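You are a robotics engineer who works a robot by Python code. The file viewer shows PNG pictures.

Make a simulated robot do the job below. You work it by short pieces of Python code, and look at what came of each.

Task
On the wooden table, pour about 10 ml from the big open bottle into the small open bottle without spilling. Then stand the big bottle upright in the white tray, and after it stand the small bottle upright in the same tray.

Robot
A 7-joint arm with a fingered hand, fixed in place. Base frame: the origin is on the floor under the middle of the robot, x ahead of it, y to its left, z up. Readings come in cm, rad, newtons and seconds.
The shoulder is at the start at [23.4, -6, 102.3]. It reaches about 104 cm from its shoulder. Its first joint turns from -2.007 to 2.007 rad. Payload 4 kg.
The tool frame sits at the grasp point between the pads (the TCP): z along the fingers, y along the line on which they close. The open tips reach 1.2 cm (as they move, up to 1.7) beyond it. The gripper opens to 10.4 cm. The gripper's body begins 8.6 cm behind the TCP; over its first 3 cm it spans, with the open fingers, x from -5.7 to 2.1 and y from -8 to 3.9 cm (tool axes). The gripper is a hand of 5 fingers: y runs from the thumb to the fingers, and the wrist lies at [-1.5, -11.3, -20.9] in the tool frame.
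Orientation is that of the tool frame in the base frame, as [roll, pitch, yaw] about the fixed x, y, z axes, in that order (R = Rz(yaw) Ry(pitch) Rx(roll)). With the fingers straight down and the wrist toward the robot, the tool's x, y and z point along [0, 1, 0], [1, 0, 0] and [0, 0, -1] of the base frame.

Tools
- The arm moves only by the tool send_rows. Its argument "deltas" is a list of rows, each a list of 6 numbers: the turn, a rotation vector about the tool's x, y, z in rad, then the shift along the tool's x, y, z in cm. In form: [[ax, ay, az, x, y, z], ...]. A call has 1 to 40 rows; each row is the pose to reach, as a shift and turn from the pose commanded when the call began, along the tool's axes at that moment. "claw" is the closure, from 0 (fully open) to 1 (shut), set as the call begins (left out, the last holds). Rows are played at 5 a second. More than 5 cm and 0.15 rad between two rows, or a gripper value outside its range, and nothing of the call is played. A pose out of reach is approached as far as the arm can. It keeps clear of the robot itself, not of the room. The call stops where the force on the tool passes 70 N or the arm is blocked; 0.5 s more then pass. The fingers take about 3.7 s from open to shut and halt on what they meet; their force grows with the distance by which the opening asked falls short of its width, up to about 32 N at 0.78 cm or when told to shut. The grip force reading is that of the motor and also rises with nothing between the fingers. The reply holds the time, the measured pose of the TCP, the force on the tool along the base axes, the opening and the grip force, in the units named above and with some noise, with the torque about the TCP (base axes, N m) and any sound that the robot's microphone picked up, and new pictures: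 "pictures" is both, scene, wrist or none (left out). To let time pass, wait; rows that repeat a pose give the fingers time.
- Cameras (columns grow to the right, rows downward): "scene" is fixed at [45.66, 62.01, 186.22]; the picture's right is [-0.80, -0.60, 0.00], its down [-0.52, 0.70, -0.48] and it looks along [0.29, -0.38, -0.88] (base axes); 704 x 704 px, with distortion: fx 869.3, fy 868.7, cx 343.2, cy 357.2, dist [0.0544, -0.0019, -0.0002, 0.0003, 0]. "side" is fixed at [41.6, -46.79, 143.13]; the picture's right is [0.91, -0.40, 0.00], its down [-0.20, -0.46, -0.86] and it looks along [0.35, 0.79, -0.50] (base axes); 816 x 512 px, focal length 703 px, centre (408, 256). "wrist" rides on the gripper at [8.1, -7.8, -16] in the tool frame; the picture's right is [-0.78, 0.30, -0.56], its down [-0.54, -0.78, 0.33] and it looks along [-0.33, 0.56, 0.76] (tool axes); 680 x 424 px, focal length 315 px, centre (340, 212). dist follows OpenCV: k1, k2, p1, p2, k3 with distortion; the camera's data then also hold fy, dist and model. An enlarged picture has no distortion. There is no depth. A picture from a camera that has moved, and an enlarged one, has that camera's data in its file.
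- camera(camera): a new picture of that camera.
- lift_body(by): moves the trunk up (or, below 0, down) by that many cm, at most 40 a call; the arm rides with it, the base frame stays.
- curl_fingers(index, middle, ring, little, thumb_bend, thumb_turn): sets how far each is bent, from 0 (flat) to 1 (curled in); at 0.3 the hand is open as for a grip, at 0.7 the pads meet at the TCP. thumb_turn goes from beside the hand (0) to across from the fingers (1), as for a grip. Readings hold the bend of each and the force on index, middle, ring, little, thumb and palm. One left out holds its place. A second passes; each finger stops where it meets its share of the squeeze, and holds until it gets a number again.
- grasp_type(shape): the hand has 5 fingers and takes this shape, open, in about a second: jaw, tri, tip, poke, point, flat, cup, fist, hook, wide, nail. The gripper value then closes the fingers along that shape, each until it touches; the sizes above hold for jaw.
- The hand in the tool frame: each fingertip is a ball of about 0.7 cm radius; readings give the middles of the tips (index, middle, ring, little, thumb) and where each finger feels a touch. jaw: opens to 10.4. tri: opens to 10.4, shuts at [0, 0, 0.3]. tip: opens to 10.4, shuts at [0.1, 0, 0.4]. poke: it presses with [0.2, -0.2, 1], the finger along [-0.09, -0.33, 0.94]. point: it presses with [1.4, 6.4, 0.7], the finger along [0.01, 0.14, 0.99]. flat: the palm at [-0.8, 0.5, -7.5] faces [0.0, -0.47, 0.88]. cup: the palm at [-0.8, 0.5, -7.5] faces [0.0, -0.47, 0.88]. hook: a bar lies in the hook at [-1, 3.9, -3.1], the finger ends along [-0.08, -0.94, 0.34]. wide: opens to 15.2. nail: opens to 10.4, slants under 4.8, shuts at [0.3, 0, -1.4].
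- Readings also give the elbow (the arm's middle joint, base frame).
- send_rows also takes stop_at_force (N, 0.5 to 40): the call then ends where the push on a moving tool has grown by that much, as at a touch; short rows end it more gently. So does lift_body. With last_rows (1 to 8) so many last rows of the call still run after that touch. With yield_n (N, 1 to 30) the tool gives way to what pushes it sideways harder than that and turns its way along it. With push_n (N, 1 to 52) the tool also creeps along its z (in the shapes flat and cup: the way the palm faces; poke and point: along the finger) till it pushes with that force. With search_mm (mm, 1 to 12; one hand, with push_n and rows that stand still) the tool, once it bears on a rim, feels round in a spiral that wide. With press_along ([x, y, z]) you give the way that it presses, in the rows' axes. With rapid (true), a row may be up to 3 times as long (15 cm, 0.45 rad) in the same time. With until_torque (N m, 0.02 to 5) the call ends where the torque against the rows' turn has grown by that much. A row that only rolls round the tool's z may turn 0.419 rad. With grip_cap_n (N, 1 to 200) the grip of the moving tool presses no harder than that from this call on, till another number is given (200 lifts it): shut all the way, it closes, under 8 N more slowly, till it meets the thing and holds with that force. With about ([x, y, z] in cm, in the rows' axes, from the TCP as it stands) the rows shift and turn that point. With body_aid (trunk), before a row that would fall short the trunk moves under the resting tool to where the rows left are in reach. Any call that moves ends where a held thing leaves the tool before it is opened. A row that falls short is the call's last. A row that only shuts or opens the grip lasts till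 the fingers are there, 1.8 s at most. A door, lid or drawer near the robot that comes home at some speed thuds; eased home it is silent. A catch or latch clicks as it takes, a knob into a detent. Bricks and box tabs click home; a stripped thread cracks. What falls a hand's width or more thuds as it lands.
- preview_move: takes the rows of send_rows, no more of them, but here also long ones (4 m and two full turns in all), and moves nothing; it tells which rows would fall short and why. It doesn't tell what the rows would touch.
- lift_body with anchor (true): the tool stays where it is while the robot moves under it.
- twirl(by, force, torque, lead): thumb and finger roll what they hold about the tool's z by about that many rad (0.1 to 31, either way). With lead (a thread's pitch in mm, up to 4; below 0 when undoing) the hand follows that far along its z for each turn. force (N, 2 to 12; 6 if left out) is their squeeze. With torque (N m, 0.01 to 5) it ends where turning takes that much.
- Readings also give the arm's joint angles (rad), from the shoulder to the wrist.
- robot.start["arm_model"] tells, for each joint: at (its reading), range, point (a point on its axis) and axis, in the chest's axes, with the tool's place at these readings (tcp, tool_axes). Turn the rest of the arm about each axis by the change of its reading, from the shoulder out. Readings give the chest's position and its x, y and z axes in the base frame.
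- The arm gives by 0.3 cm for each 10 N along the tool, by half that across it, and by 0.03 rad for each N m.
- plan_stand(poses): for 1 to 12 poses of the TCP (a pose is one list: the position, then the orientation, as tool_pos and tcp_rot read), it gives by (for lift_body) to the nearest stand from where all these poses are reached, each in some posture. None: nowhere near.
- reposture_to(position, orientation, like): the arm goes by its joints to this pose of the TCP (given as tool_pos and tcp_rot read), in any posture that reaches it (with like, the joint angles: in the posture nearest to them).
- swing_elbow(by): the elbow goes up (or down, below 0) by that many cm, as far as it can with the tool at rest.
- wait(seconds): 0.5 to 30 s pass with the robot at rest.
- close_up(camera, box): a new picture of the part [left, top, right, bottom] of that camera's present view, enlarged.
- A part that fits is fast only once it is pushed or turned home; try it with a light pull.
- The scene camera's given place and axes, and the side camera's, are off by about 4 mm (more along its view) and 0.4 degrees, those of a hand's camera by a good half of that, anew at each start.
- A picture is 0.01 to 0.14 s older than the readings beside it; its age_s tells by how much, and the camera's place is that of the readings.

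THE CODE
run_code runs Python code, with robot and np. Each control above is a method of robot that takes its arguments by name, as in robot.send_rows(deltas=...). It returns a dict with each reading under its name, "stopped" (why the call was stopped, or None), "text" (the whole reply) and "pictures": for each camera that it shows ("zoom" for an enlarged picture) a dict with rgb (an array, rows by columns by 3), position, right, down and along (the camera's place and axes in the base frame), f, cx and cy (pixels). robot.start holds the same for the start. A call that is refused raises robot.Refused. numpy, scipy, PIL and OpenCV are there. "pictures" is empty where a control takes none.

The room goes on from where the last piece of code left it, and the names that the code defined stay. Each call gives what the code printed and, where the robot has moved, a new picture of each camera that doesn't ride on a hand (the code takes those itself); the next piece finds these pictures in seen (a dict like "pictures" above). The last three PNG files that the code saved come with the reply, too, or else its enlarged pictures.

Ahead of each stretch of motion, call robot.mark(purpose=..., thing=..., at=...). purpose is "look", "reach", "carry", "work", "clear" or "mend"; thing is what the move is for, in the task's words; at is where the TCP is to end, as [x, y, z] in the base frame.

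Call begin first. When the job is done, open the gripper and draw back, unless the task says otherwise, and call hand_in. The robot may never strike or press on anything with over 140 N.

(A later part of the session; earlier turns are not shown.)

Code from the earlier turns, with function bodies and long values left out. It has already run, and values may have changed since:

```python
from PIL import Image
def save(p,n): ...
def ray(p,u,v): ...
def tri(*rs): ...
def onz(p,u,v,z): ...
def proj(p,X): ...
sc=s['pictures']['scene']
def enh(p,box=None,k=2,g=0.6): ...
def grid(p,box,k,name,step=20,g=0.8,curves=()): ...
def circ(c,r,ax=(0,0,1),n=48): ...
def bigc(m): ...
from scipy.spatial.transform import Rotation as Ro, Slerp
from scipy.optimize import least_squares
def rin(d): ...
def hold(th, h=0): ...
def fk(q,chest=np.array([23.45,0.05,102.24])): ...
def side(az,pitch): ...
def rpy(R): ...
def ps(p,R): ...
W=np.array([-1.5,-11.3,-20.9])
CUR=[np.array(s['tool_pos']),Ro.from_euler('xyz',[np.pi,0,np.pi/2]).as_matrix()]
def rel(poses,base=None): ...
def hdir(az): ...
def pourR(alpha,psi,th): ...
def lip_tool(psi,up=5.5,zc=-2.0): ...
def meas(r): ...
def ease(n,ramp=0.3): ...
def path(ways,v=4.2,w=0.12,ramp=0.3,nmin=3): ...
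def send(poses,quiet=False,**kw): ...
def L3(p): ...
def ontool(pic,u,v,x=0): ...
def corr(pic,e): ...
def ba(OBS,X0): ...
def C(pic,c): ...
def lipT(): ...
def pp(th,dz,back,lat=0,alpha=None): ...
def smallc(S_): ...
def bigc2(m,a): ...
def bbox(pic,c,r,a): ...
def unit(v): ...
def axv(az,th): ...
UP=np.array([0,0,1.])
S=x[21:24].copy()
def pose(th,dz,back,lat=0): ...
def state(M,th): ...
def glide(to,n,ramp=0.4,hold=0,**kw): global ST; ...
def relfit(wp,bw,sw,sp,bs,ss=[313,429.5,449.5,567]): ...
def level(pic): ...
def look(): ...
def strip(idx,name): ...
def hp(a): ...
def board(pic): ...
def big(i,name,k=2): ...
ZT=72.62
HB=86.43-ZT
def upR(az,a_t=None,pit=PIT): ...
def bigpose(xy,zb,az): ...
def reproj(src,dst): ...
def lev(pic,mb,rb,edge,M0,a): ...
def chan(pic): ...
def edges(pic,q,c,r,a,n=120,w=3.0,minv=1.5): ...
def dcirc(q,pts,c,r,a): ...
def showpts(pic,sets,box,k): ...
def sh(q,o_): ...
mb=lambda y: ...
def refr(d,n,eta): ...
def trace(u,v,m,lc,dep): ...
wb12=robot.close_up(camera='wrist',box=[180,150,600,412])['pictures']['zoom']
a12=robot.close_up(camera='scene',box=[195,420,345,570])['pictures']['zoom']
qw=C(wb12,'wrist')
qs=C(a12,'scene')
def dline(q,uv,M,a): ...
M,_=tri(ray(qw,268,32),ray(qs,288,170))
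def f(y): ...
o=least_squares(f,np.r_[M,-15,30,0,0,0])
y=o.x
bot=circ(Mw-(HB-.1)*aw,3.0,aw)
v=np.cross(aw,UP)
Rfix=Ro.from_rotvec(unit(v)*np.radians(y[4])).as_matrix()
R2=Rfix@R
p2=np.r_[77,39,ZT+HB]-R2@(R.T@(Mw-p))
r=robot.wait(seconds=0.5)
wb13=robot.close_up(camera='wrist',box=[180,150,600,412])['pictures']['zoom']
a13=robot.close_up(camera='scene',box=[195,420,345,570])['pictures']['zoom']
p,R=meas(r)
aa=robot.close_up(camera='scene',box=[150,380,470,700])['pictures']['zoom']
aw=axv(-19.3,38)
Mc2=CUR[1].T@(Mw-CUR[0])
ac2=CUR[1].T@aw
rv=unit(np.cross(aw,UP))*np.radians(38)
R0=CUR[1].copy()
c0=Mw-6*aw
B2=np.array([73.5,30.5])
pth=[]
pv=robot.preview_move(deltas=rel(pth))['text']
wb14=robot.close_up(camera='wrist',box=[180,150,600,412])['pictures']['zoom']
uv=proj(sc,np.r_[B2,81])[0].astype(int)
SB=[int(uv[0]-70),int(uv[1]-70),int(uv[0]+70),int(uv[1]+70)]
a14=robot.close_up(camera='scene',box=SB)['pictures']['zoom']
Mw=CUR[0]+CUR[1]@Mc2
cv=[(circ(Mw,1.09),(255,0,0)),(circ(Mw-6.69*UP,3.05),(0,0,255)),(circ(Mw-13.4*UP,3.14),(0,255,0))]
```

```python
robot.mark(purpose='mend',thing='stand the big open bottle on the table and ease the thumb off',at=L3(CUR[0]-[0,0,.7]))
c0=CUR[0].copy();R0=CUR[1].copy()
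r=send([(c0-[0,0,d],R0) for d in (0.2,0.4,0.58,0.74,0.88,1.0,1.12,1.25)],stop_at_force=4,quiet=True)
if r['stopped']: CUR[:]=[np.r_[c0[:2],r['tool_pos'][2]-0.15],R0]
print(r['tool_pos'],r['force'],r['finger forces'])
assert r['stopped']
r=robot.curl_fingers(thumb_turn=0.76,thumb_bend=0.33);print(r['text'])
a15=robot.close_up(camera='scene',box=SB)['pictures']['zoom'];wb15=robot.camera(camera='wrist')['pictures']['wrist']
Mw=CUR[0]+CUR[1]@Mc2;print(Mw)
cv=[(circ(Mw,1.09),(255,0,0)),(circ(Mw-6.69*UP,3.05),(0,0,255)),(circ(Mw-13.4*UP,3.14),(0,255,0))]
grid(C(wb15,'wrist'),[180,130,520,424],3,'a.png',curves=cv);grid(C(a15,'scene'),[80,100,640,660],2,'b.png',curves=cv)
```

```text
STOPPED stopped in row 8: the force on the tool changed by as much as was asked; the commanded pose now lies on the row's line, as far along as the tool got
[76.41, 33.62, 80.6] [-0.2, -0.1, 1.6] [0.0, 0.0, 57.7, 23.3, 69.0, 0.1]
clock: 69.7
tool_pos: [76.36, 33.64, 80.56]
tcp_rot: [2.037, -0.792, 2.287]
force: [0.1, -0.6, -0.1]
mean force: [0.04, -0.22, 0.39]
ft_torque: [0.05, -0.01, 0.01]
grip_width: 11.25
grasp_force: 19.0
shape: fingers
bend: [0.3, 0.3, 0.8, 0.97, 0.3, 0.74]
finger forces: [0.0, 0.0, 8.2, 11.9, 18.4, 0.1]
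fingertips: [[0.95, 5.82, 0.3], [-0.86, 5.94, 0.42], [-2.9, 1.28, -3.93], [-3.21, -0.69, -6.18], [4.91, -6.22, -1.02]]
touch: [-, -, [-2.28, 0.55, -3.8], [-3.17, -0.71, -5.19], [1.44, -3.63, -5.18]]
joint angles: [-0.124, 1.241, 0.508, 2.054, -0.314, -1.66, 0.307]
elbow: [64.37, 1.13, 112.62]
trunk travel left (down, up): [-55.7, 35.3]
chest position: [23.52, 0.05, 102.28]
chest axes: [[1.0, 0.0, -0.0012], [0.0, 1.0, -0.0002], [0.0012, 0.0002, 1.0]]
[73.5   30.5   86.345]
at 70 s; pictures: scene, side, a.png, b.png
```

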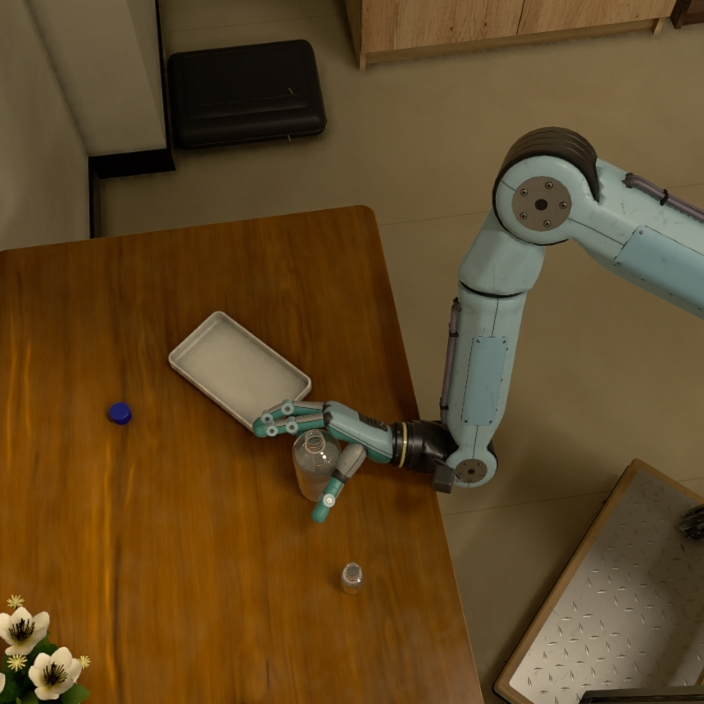

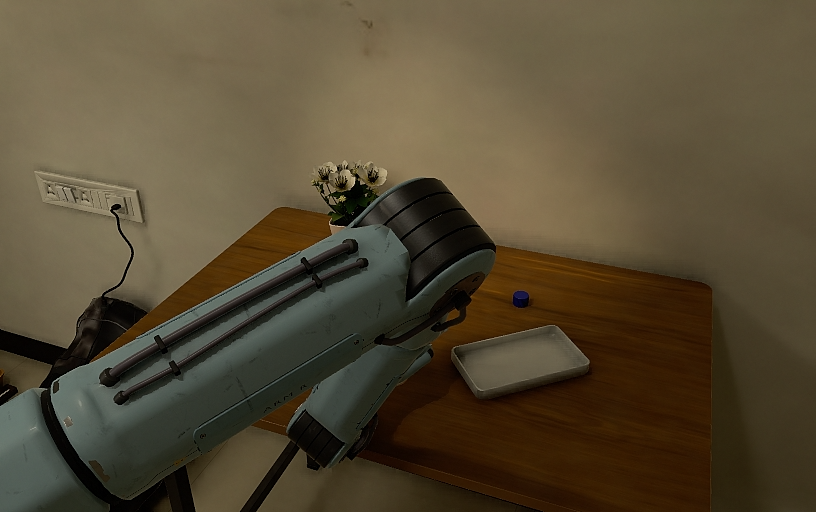

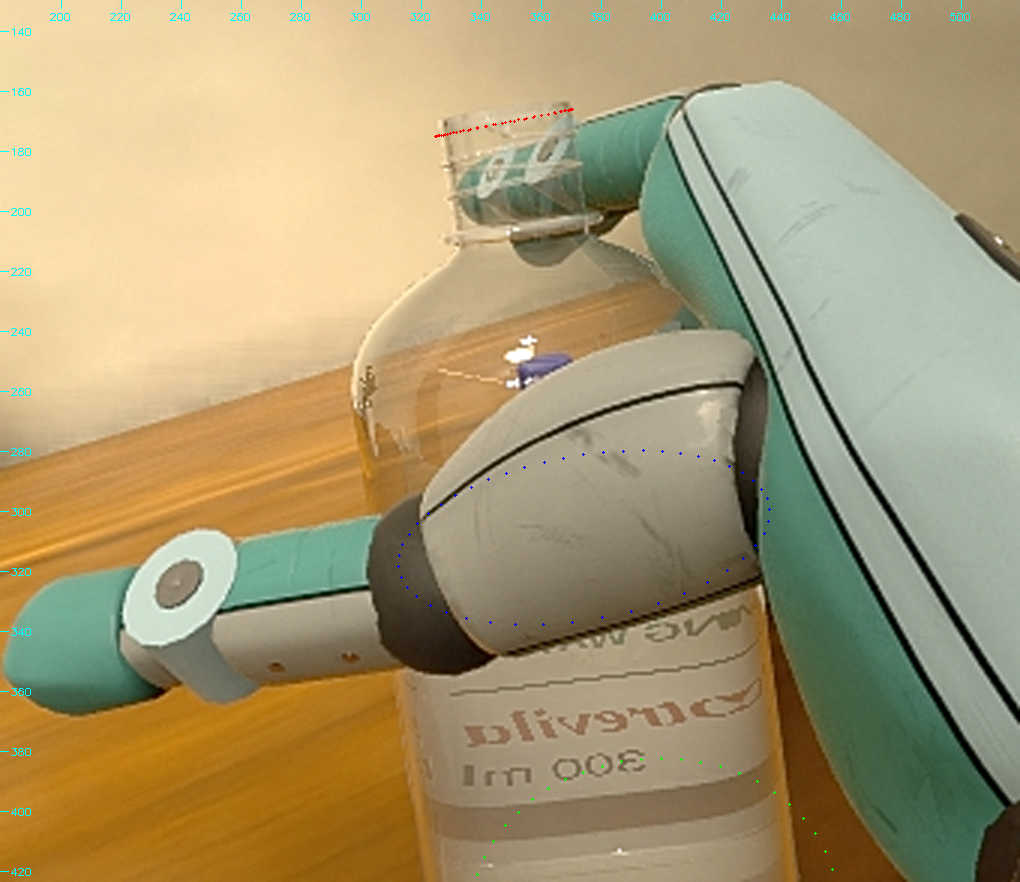

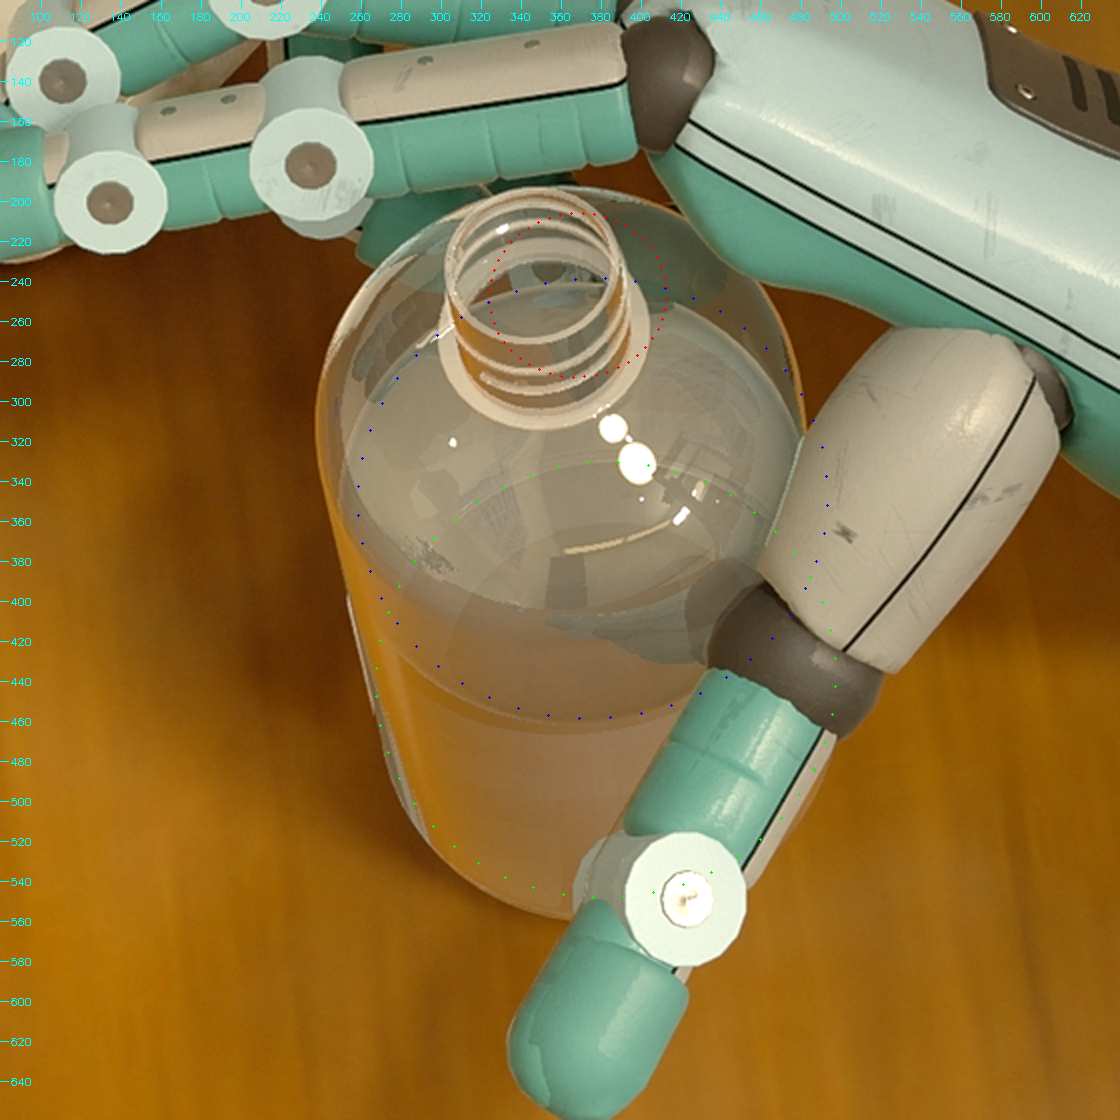

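```python
robot.mark(purpose='mend',thing='let go of the big open bottle',at=L3(CUR[0]))
r=robot.curl_fingers(thumb_turn=0.66,thumb_bend=0.14);print(r['text'])
a15=robot.close_up(camera='scene',box=SB)['pictures']['zoom'];wb15=robot.camera(camera='wrist')['pictures']['wrist']
grid(C(wb15,'wrist'),[140,130,520,424],3,'a.png',curves=cv);grid(C(a15,'scene'),[80,100,680,690],2,'b.png',curves=cv)
```

```text
clock: 71.1
tool_pos: [76.46, 33.68, 80.86]
tcp_rot: [2.041, -0.793, 2.284]
force: [-0.7, -0.3, 1.3]
mean force: [-0.77, -0.31, 0.34]
ft_torque: [-0.03, 0.05, 0.01]
grip_width: 11.47
grasp_force: 2.2
shape: fingers
bend: [0.3, 0.3, 0.8, 0.96, 0.25, 0.72]
finger forces: [0.0, 0.0, 0.0, 2.1, 3.1, 0.1]
fingertips: [[0.95, 5.82, 0.3], [-0.86, 5.94, 0.42], [-2.85, 1.31, -3.76], [-3.07, -0.6, -6.25], [4.52, -6.45, -0.87]]
touch: [-, -, -, [-2.99, -0.73, -5.02], [1.63, -3.67, -5.02]]
joint angles: [-0.124, 1.239, 0.51, 2.056, -0.311, -1.658, 0.307]
elbow: [64.18, 0.9, 112.61]
trunk travel left (down, up): [-55.7, 35.3]
chest position: [23.51, 0.05, 102.28]
chest axes: [[1.0, 0.0, -0.0011], [0.0, 1.0, -0.0002], [0.0011, 0.0002, 1.0]]
at 71 s; pictures: scene, side, a.png, b.png
```

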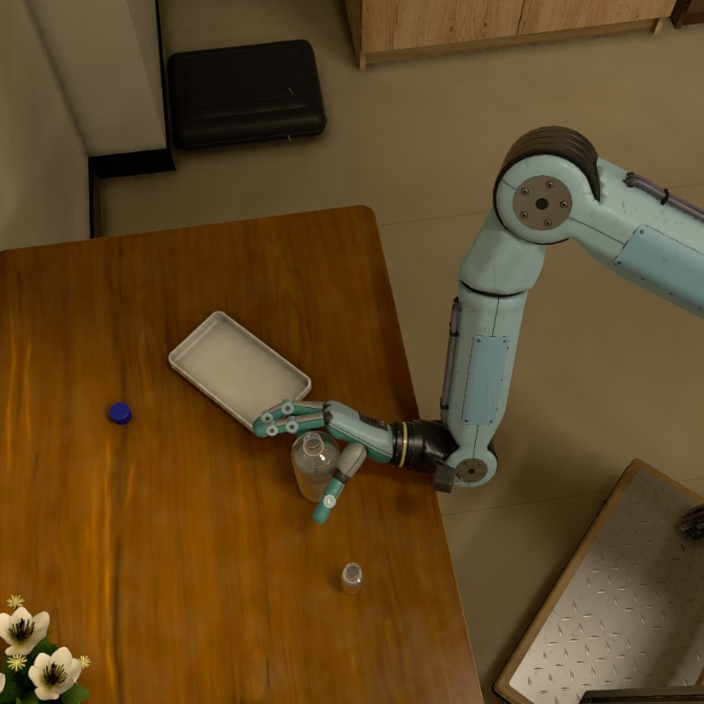

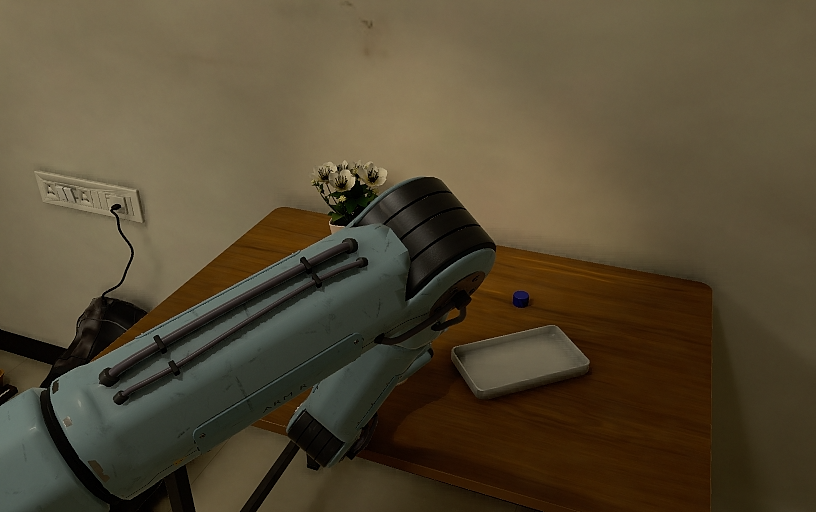

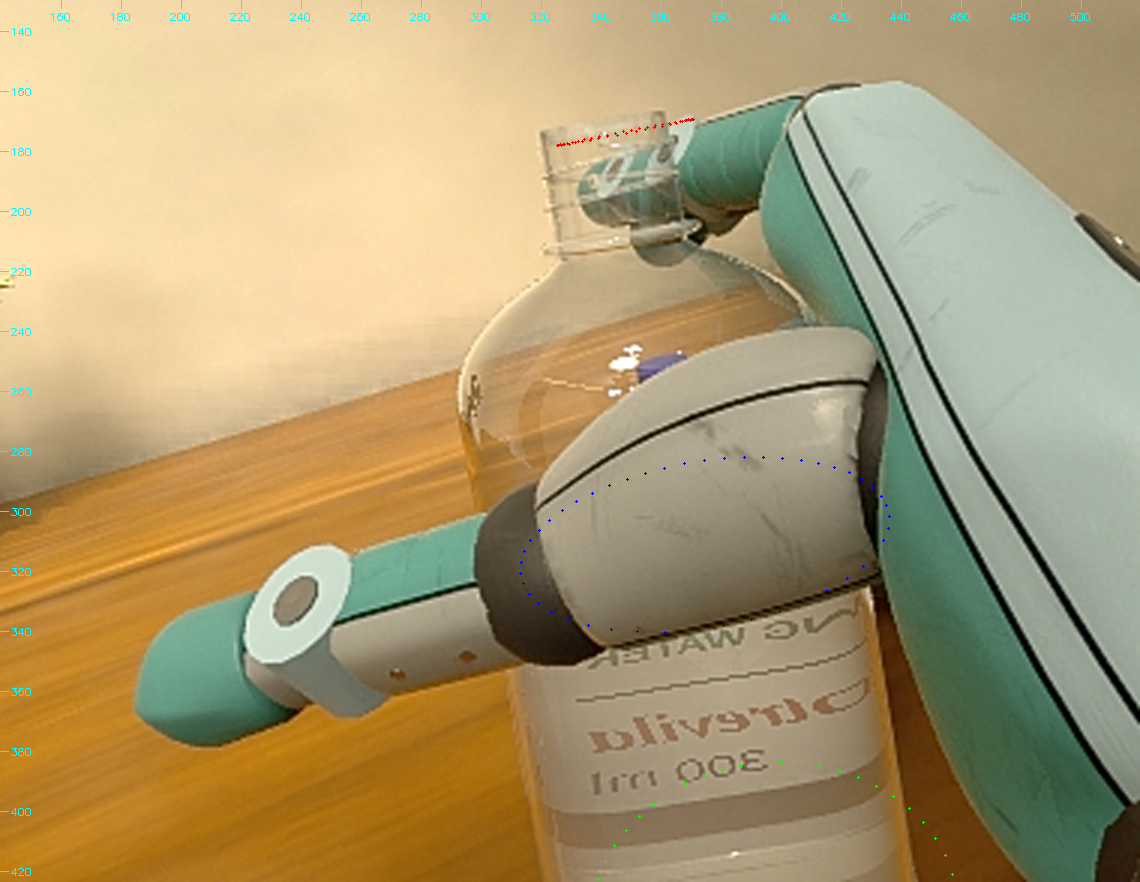

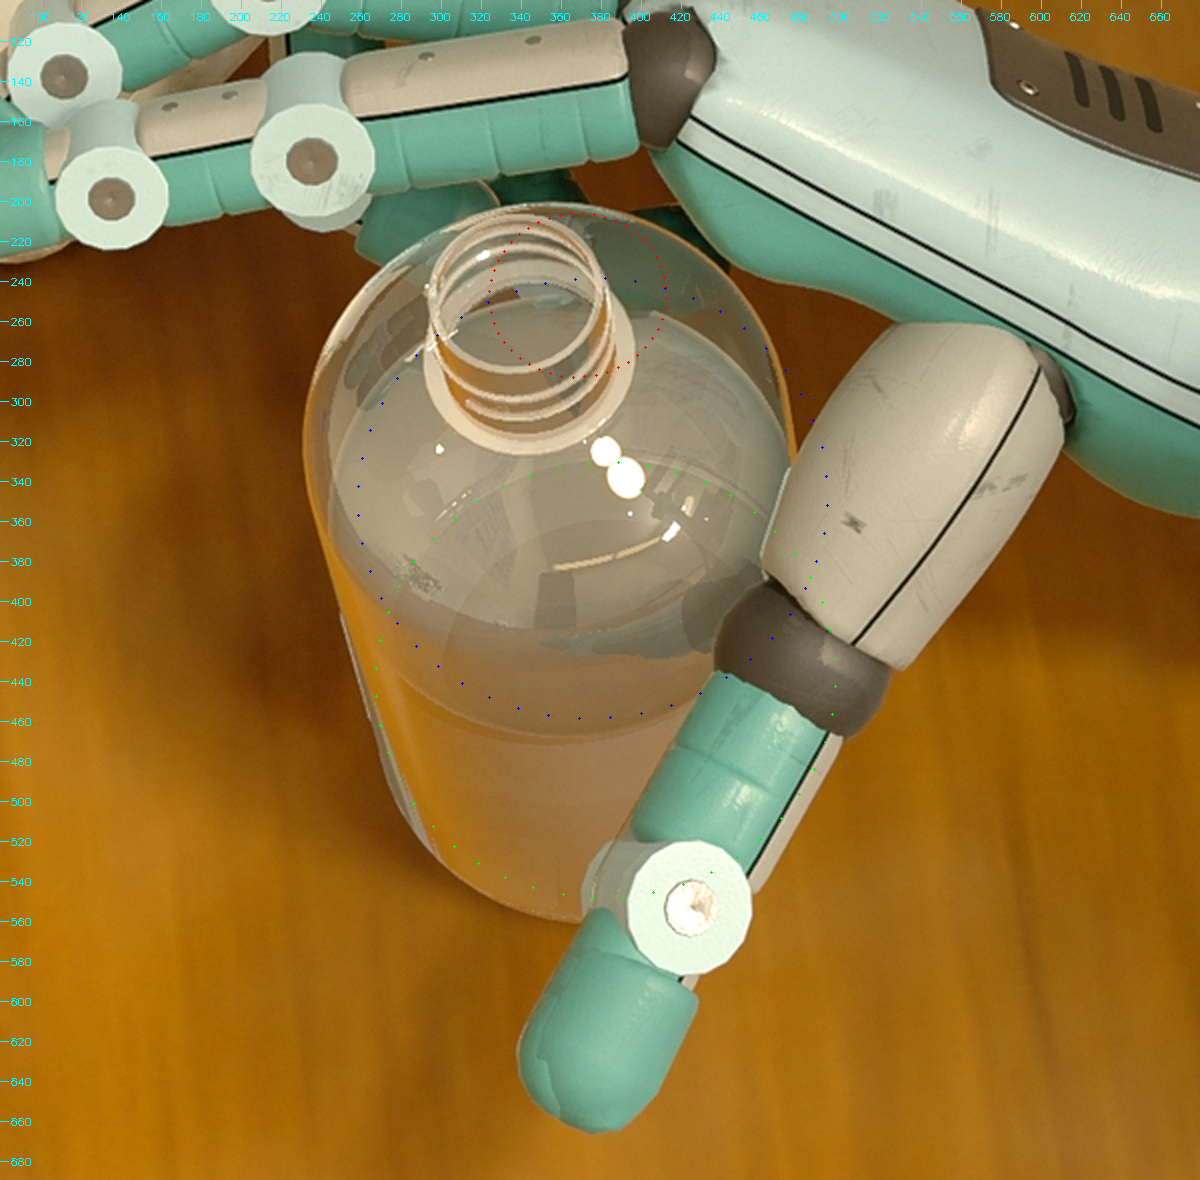

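```python
c0=CUR[0].copy();R0=CUR[1].copy()
offs=[d*hdir(232) for d in (0.12,0.3,0.52,0.8,1.2)]+[1.2*hdir(232)+d*hdir(245)+UP*d*0.12 for d in (0.7,1.7,3.1,4.7,6.1,7.1,7.6)]
pth=[(c0+o_,R0) for o_ in offs]
pv=robot.preview_move(deltas=rel(pth))['text'];print(pv);assert 'every row' in pv
robot.mark(purpose='mend',thing='draw back from the big open bottle',at=L3(pth[-1][0]))
r16=send(pth,pictures='wrist');w16=r16['pictures']['wrist'];save(w16,'w.png')
a16=robot.close_up(camera='scene',box=[250,380,470,600])['pictures']['zoom'];grid(a16,[0,0,704,704],1,'b.png',step=50)
```

```text
every row is in reach
fingertips at the last pose, as now bent (base frame): [[76.6, 25.5, 85.7], [77.6, 24.6, 84.4], [73.1, 20.9, 81.4], [70.6, 19.2, 80.8], [65.1, 28.8, 80.9]]
STOPPED stopped in row 2: the held thing left the tool; the commanded pose is now the measured one
clock: 71.7
tool_pos: [76.32, 33.53, 80.7]
tcp_rot: [2.036, -0.791, 2.289]
force: [0.2, -0.6, 0.5]
ft_torque: [0.01, 0.0, -0.02]
grip_width: 13.35
grasp_force: 0.0
shape: fingers
bend: [0.3, 0.3, 0.8, 0.96, 0.09, 0.54]
finger forces: [0.0, 0.0, 0.1, 0.1, 0.0, 0.0]
fingertips: [[0.95, 5.82, 0.3], [-0.86, 5.94, 0.42], [-2.85, 1.31, -3.76], [-3.07, -0.6, -6.25], [7.68, -6.88, -3.49]]
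joint angles: [-0.122, 1.237, 0.508, 2.059, -0.314, -1.662, 0.307]
elbow: [64.0, 0.93, 112.83]
joints allow a turn about the tool's z of: [3.665, -5.411]
trunk travel left (down, up): [-55.7, 35.3]
chest position: [23.51, 0.05, 102.28]
chest axes: [[1.0, 0.0, -0.0011], [0.0, 1.0, -0.0002], [0.0011, 0.0002, 1.0]]
stopped in row 2: the held thing left the tool; the commanded pose is now the measured one
err [0. 0. 0.] [0. 0. 0.]
at 72 s; pictures: scene, side, w.png, b.png
```

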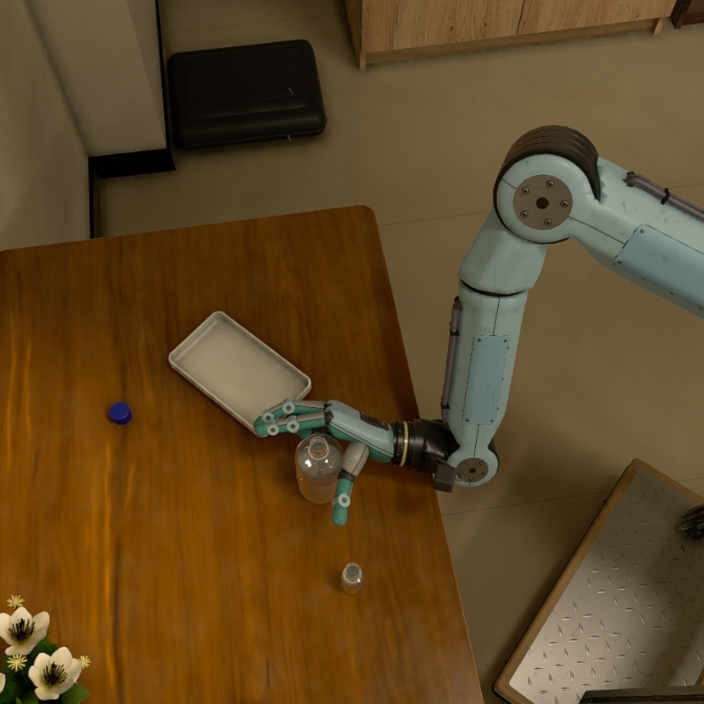

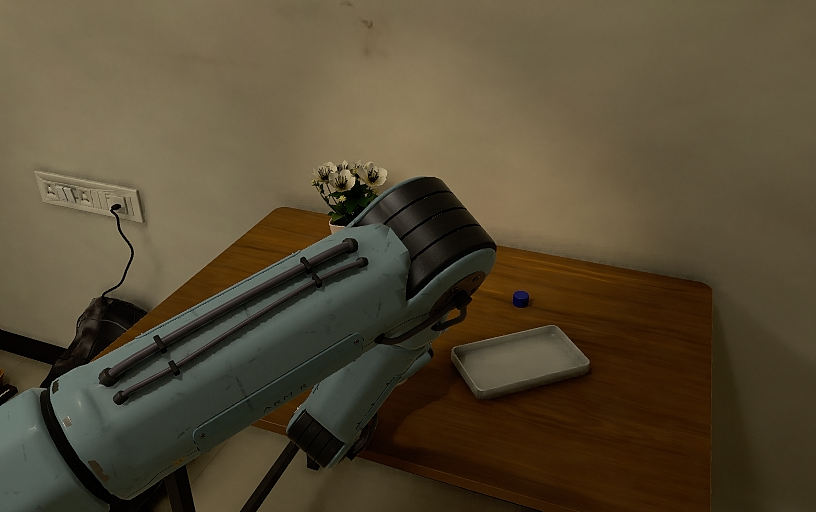

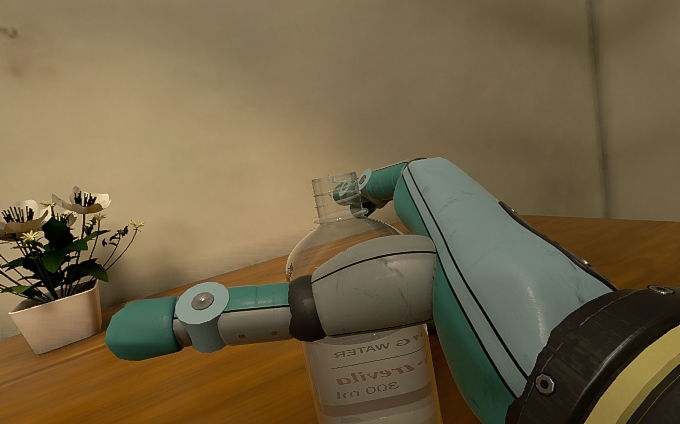

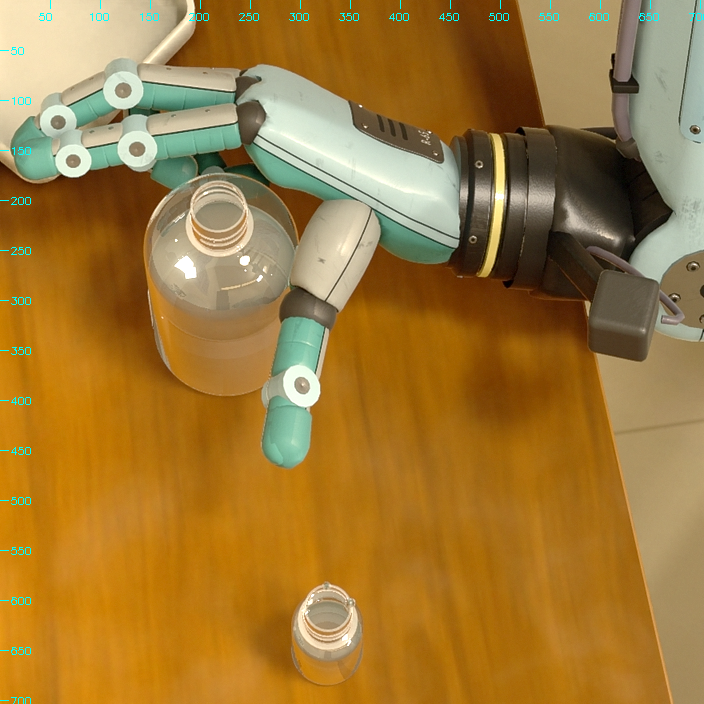

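```python
MB=onz(C(a16,'scene'),218,207,86.42);print(MB)
PS=42;Rs=side(85,PS)
gs=np.r_[S[:2],ZT+3.6]-0.17*hdir(85)
pres=gs-5.5*Rs[:,2]
HP=np.array([[.95,5.82,.3],[-.86,5.94,.42],[.8,4.7,-3.3],[-1,5.7,-3.3],[1,2.8,-7.8],[-2.85,1.3,-3.8],[-2.8,2.5,-2],[-2.8,4,-3],[-3.07,-.6,-6.25],[-3.8,-.3,-4.2],[-4.3,1.5,-3.8],[7.68,-6.88,-3.49],[5.5,-5.8,-4.7],[3.3,-4.3,-6.5],[0,-5.9,.25],[.6,-4.4,-5.1]])
def clear(pth,c,rfun,H=HP):
    out=[]
    for p_,R_ in pth:
        X=p_+H@R_.T;hz=np.arange(0,c[2]-ZT,.25);rr=rfun(hz)
        out.append(np.hypot(np.maximum(0,np.linalg.norm(X[:,:2]-c[:2],axis=1)[:,None]-rr),X[:,2:3]-(c[2]-hz)).min()-1.0)
    return np.round(out,1)
rbig=lambda d:np.maximum(rin(d)+.12,1.35);rsm=lambda d:np.where(d<1.7,1.0,1.45)
c0=CUR[0].copy();R0=CUR[1].copy();sl=Slerp([0,1],Ro.from_matrix([R0,Rs]))
pth=path([(c0+4.5*hdir(262)+[0,0,1.5],R0),(np.array([71,27,86.5]),sl(.3).as_matrix()),(np.array([63,30,85.5]),sl(.75).as_matrix()),(pres+[0,0,1],Rs)],v=2.6,w=.1,ramp=.22)
print(len(pth),robot.preview_move(deltas=rel(pth))['text']);print(clear(pth,MB,rbig));print(clear(pth,S,rsm));print([round((p_+R_@W)[2]-ZT,1) for p_,R_ in pth])
```

```text
[73.153 31.005 86.42 ]
15 every row is in reach
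fingertips at the last pose, as now bent (base frame): [[67.1, 35.6, 81.3], [67.1, 34.4, 79.9], [62.2, 30.4, 81.2], [60.1, 28.6, 82.7], [54.7, 38.4, 88.9]]
[-0.9 -0.9 -0.9 -0.9  0.4  2.7  3.4  2.2  1.6  1.8  1.5  1.4  2.1  2.4  2.4]
[ 5.1  6.1  7.6  9.  11.  11.1 10.7 10.   9.5  9.2  8.6  7.6  6.3  5.4  5.1]
[np.float64(6.6), np.float64(6.9), np.float64(7.6), np.float64(8.9), np.float64(12.2), np.float64(15.8), np.float64(17.8), np.float64(19.4), np.float64(21.0), np.float64(22.2), np.float64(22.8), np.float64(22.7), np.float64(22.0), np.float64(21.3), np.float64(21.2)]
at 72 s; pictures: scene, side
```

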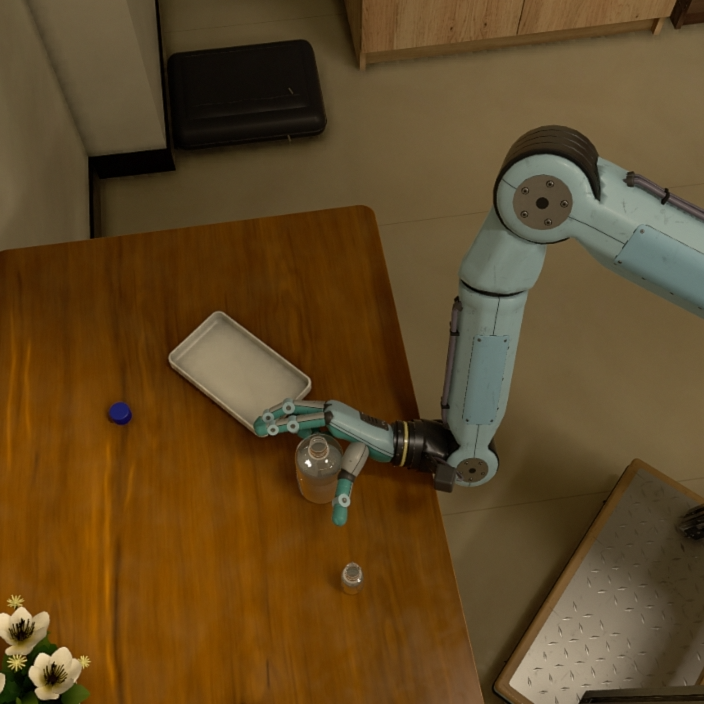

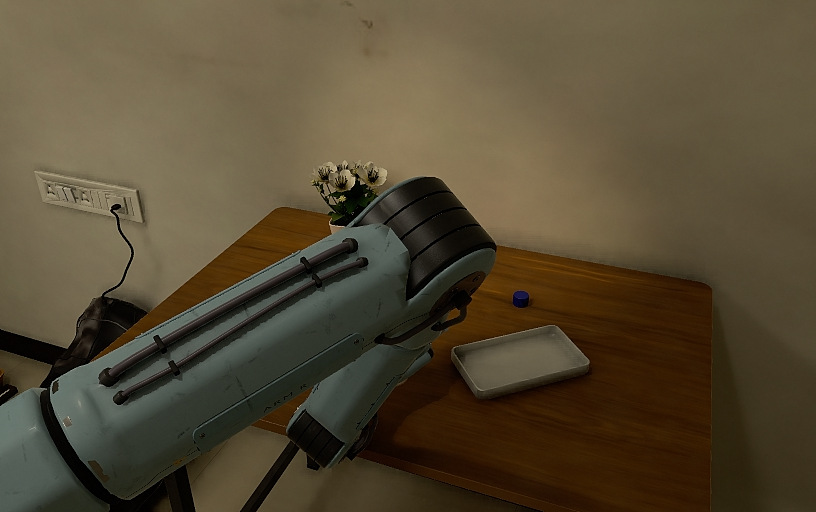

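```python
pth=path([(c0+4.8*hdir(262)+[0,0,1.2],R0),(np.array([70.5,25.8,86.5]),sl(.3).as_matrix()),(np.array([62,29.3,85.5]),sl(.75).as_matrix()),(pres+[0,0,.6],Rs)],v=2.3,w=.1,ramp=.25)
pv=robot.preview_move(deltas=rel(pth))['text'];print(len(pth),clear(pth,MB,rbig,HP[[0,1,2,3,4,5,8,11,12,13]]));assert 'every row' in pv
robot.mark(purpose='mend',thing='reach for the small open bottle, to pour the excess back',at=L3(gs))
r17=send(pth)
assert r17['stopped'] is None
r17=robot.grasp_type(shape='tri');print(r17['text'])
w17=robot.camera(camera='wrist')['pictures']['wrist'];grid(C(w17,'wrist'),[0,0,680,424],2,'w.png',step=50,curves=smallc(S))
a17=robot.close_up(camera='scene',box=[270,420,460,610])['pictures']['zoom'];grid(a17,[0,0,704,704],2,'a.png',step=50)
```

```text
19 [0.4 0.7 1.5 2.5 3.5 4.6 4.7 4.7 4.  3.2 2.8 2.9 2.7 2.1 1.7 1.9 2.4 2.4 2.4]
clock: 76.1
tool_pos: [61.28, 35.33, 80.41]
tcp_rot: [3.141, -0.837, 1.487]
force: [0.6, 0.2, 1.0]
ft_torque: [0.01, 0.03, 0.02]
grip_width: 12.37
grasp_force: 0.1
shape: fingers
bend: [0.3, 0.3, 0.8, 0.96, 0.17, 0.69]
finger forces: [0.0, 0.0, 0.0, 0.0, 0.0, 0.1]
fingertips: [[0.95, 5.82, 0.3], [-0.86, 5.94, 0.42], [-2.85, 1.31, -3.76], [-2.99, -0.6, -6.26], [5.08, -7.17, -1.56]]
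joint angles: [-0.14, 0.932, 0.742, 2.391, 0.288, -1.108, 0.421]
elbow: [58.23, 1.63, 125.26]
joints allow a turn about the tool's z of: [5.411, -6.109]
trunk travel left (down, up): [-55.7, 35.3]
chest position: [23.5, 0.05, 102.28]
chest axes: [[1.0, 0.0001, -0.001], [-0.0001, 1.0, -0.0002], [0.001, 0.0002, 1.0]]
err [ 0.018  0.096 -0.09 ] [-0.045 -0.019  0.174]
clock: 77.0
tool_pos: [61.25, 35.34, 80.41]
tcp_rot: [3.141, -0.837, 1.487]
force: [0.0, -0.5, 0.2]
ft_torque: [-0.01, -0.04, 0.01]
grip_width: 9.7
grasp_force: 0.0
shape: tri
bend: [0.3, 0.3, 0.94, 0.96, 0.34, 0.99]
finger forces: [0.1, 0.1, 0.0, 0.0, 0.0, 0.1]
fingertips: [[0.95, 5.82, 0.3], [-0.86, 5.94, 0.42], [-2.53, -0.62, -5.34], [-3.58, -0.79, -6.25], [0.02, -5.89, 0.2]]
joint angles: [-0.141, 0.932, 0.744, 2.393, 0.288, -1.108, 0.421]
elbow: [58.23, 1.63, 125.26]
trunk travel left (down, up): [-55.7, 35.3]
chest position: [23.5, 0.05, 102.28]
chest axes: [[1.0, 0.0, -0.001], [0.0, 1.0, -0.0002], [0.001, 0.0002, 1.0]]
at 78 s; pictures: scene, side, w.png, a.png
```

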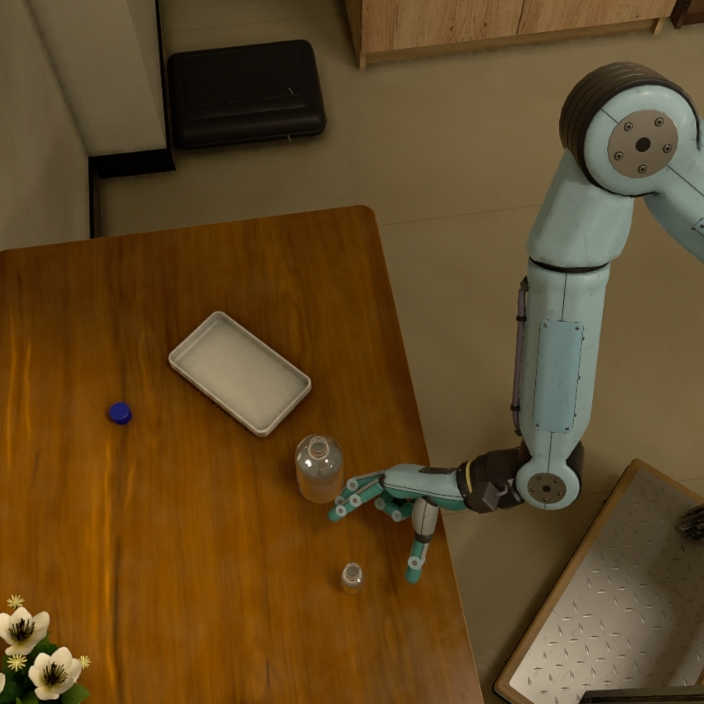

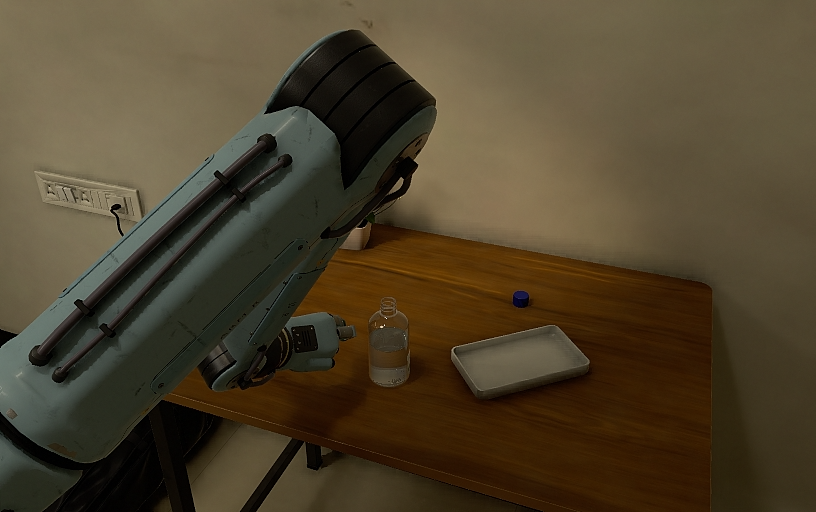

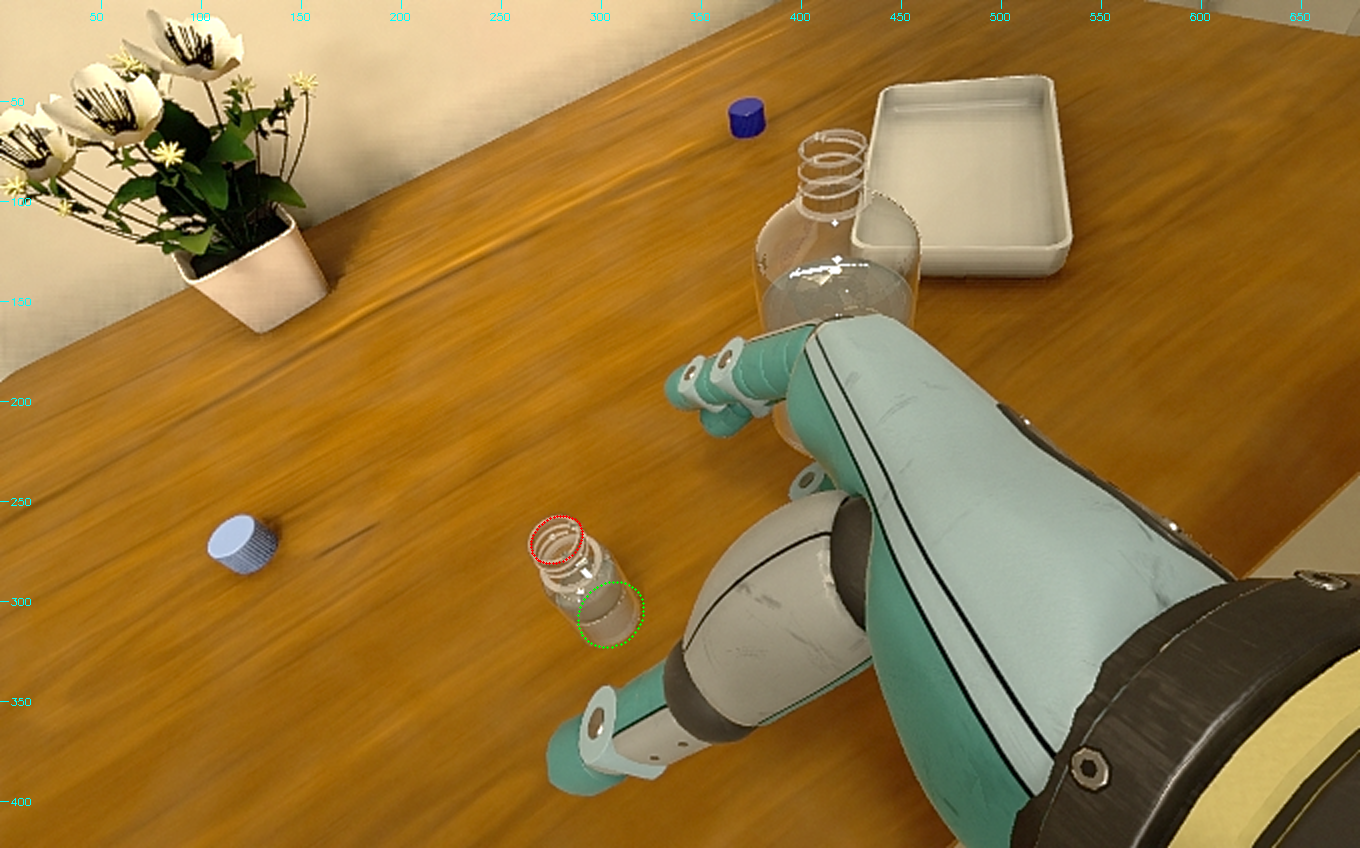

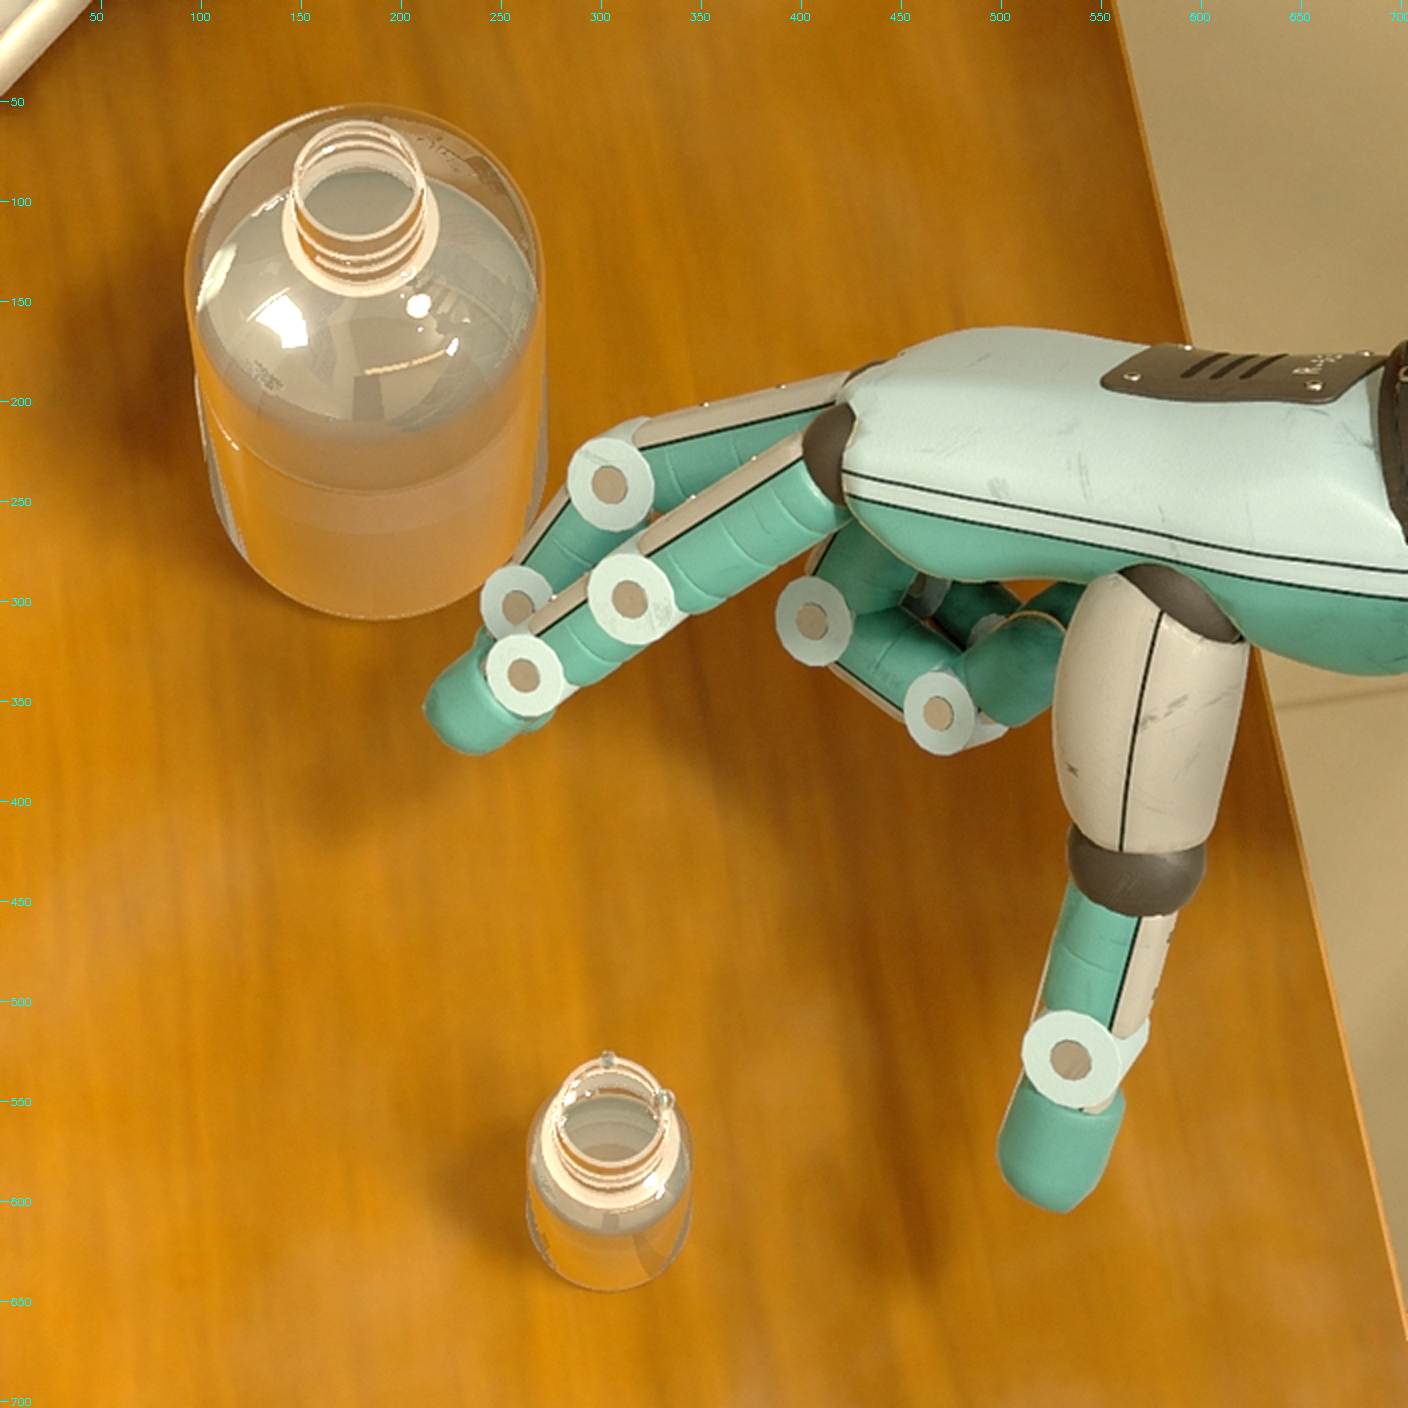

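```python
sb17=robot.close_up(camera='side',box=[320,290,458,376])['pictures']['zoom']
ab17=robot.close_up(camera='scene',box=[265,410,375,520])['pictures']['zoom']
wb17=robot.close_up(camera='wrist',box=[330,55,510,168])['pictures']['zoom']
A=C(a17,'scene');Wc=C(w17,'wrist')
MB,e=tri(ray(A,179,90),ray(Wc,416,72),ray(C(seen['side'],'side'),388.5,301));print(MB,e)
def biglevel(pic,c,M0,lv=6.7):
    q=C(pic,c);d=unit(M0-q['position']);y=np.r_[M0,1.08,lv,3.055]
    for w in (7,4,2.5,2):
        e1=edges(pic,q,y[:3],y[3],UP,w=min(w,5),minv=1.5);e2=edges(pic,q,y[:3]-y[4]*UP,y[5],UP,w=w,minv=1.0)
        o=least_squares(lambda y:np.r_[dcirc(q,e1,y[:3],y[3],UP),dcirc(q,e2,y[:3]-y[4]*UP,y[5],UP),(y[:3]-M0)@d*100],y,loss='cauchy',f_scale=.5);y=o.x
    print(c,y,y[4]/y[5],len(e1),len(e2),np.median(np.abs(o.fun)));return y,[e1,e2]
ims=[];rays=[]
for pic,c,box in ((sb17,'side',[260,20,560,440]),(ab17,'scene',[180,130,520,550]),(wb17,'wrist',[150,0,510,420])):
    y,es=biglevel(pic,c,MB);ims.append(showpts(pic,es,box,2));q=C(pic,c);rays.append((q['position'],unit(y[:3]-q['position'])))
print(tri(*rays));Image.fromarray(np.hstack(ims)).save('a.png')
p,R=meas(r17)
for n,uv,x_ in [('ring pip',(406,310),-2),('ring dip',(469,356),-1.9)]: print(n,ontool(A,*uv,x_))
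```

```text
[73.157 30.928 86.465] [0.02, 0.03, 0.01]
side [73.113 30.928 86.441  1.076  6.714  3.052] 2.1995116263005716 120 108 0.1070023470247129
scene [73.174 30.956 86.461  1.078  6.715  3.048] 2.2032151874129404 116 73 0.10086277935073287
wrist [73.132 30.902 86.415  1.081  6.738  3.078] 2.1890766854495225 115 56 0.1310393801115861
(array([73.15 , 30.932, 86.419]), [0.03, 0.04, 0.03])
ring pip [-2.     2.64  -3.559]
ring dip [-1.9   -0.026 -3.788]
at 80 s; pictures: a.png
```

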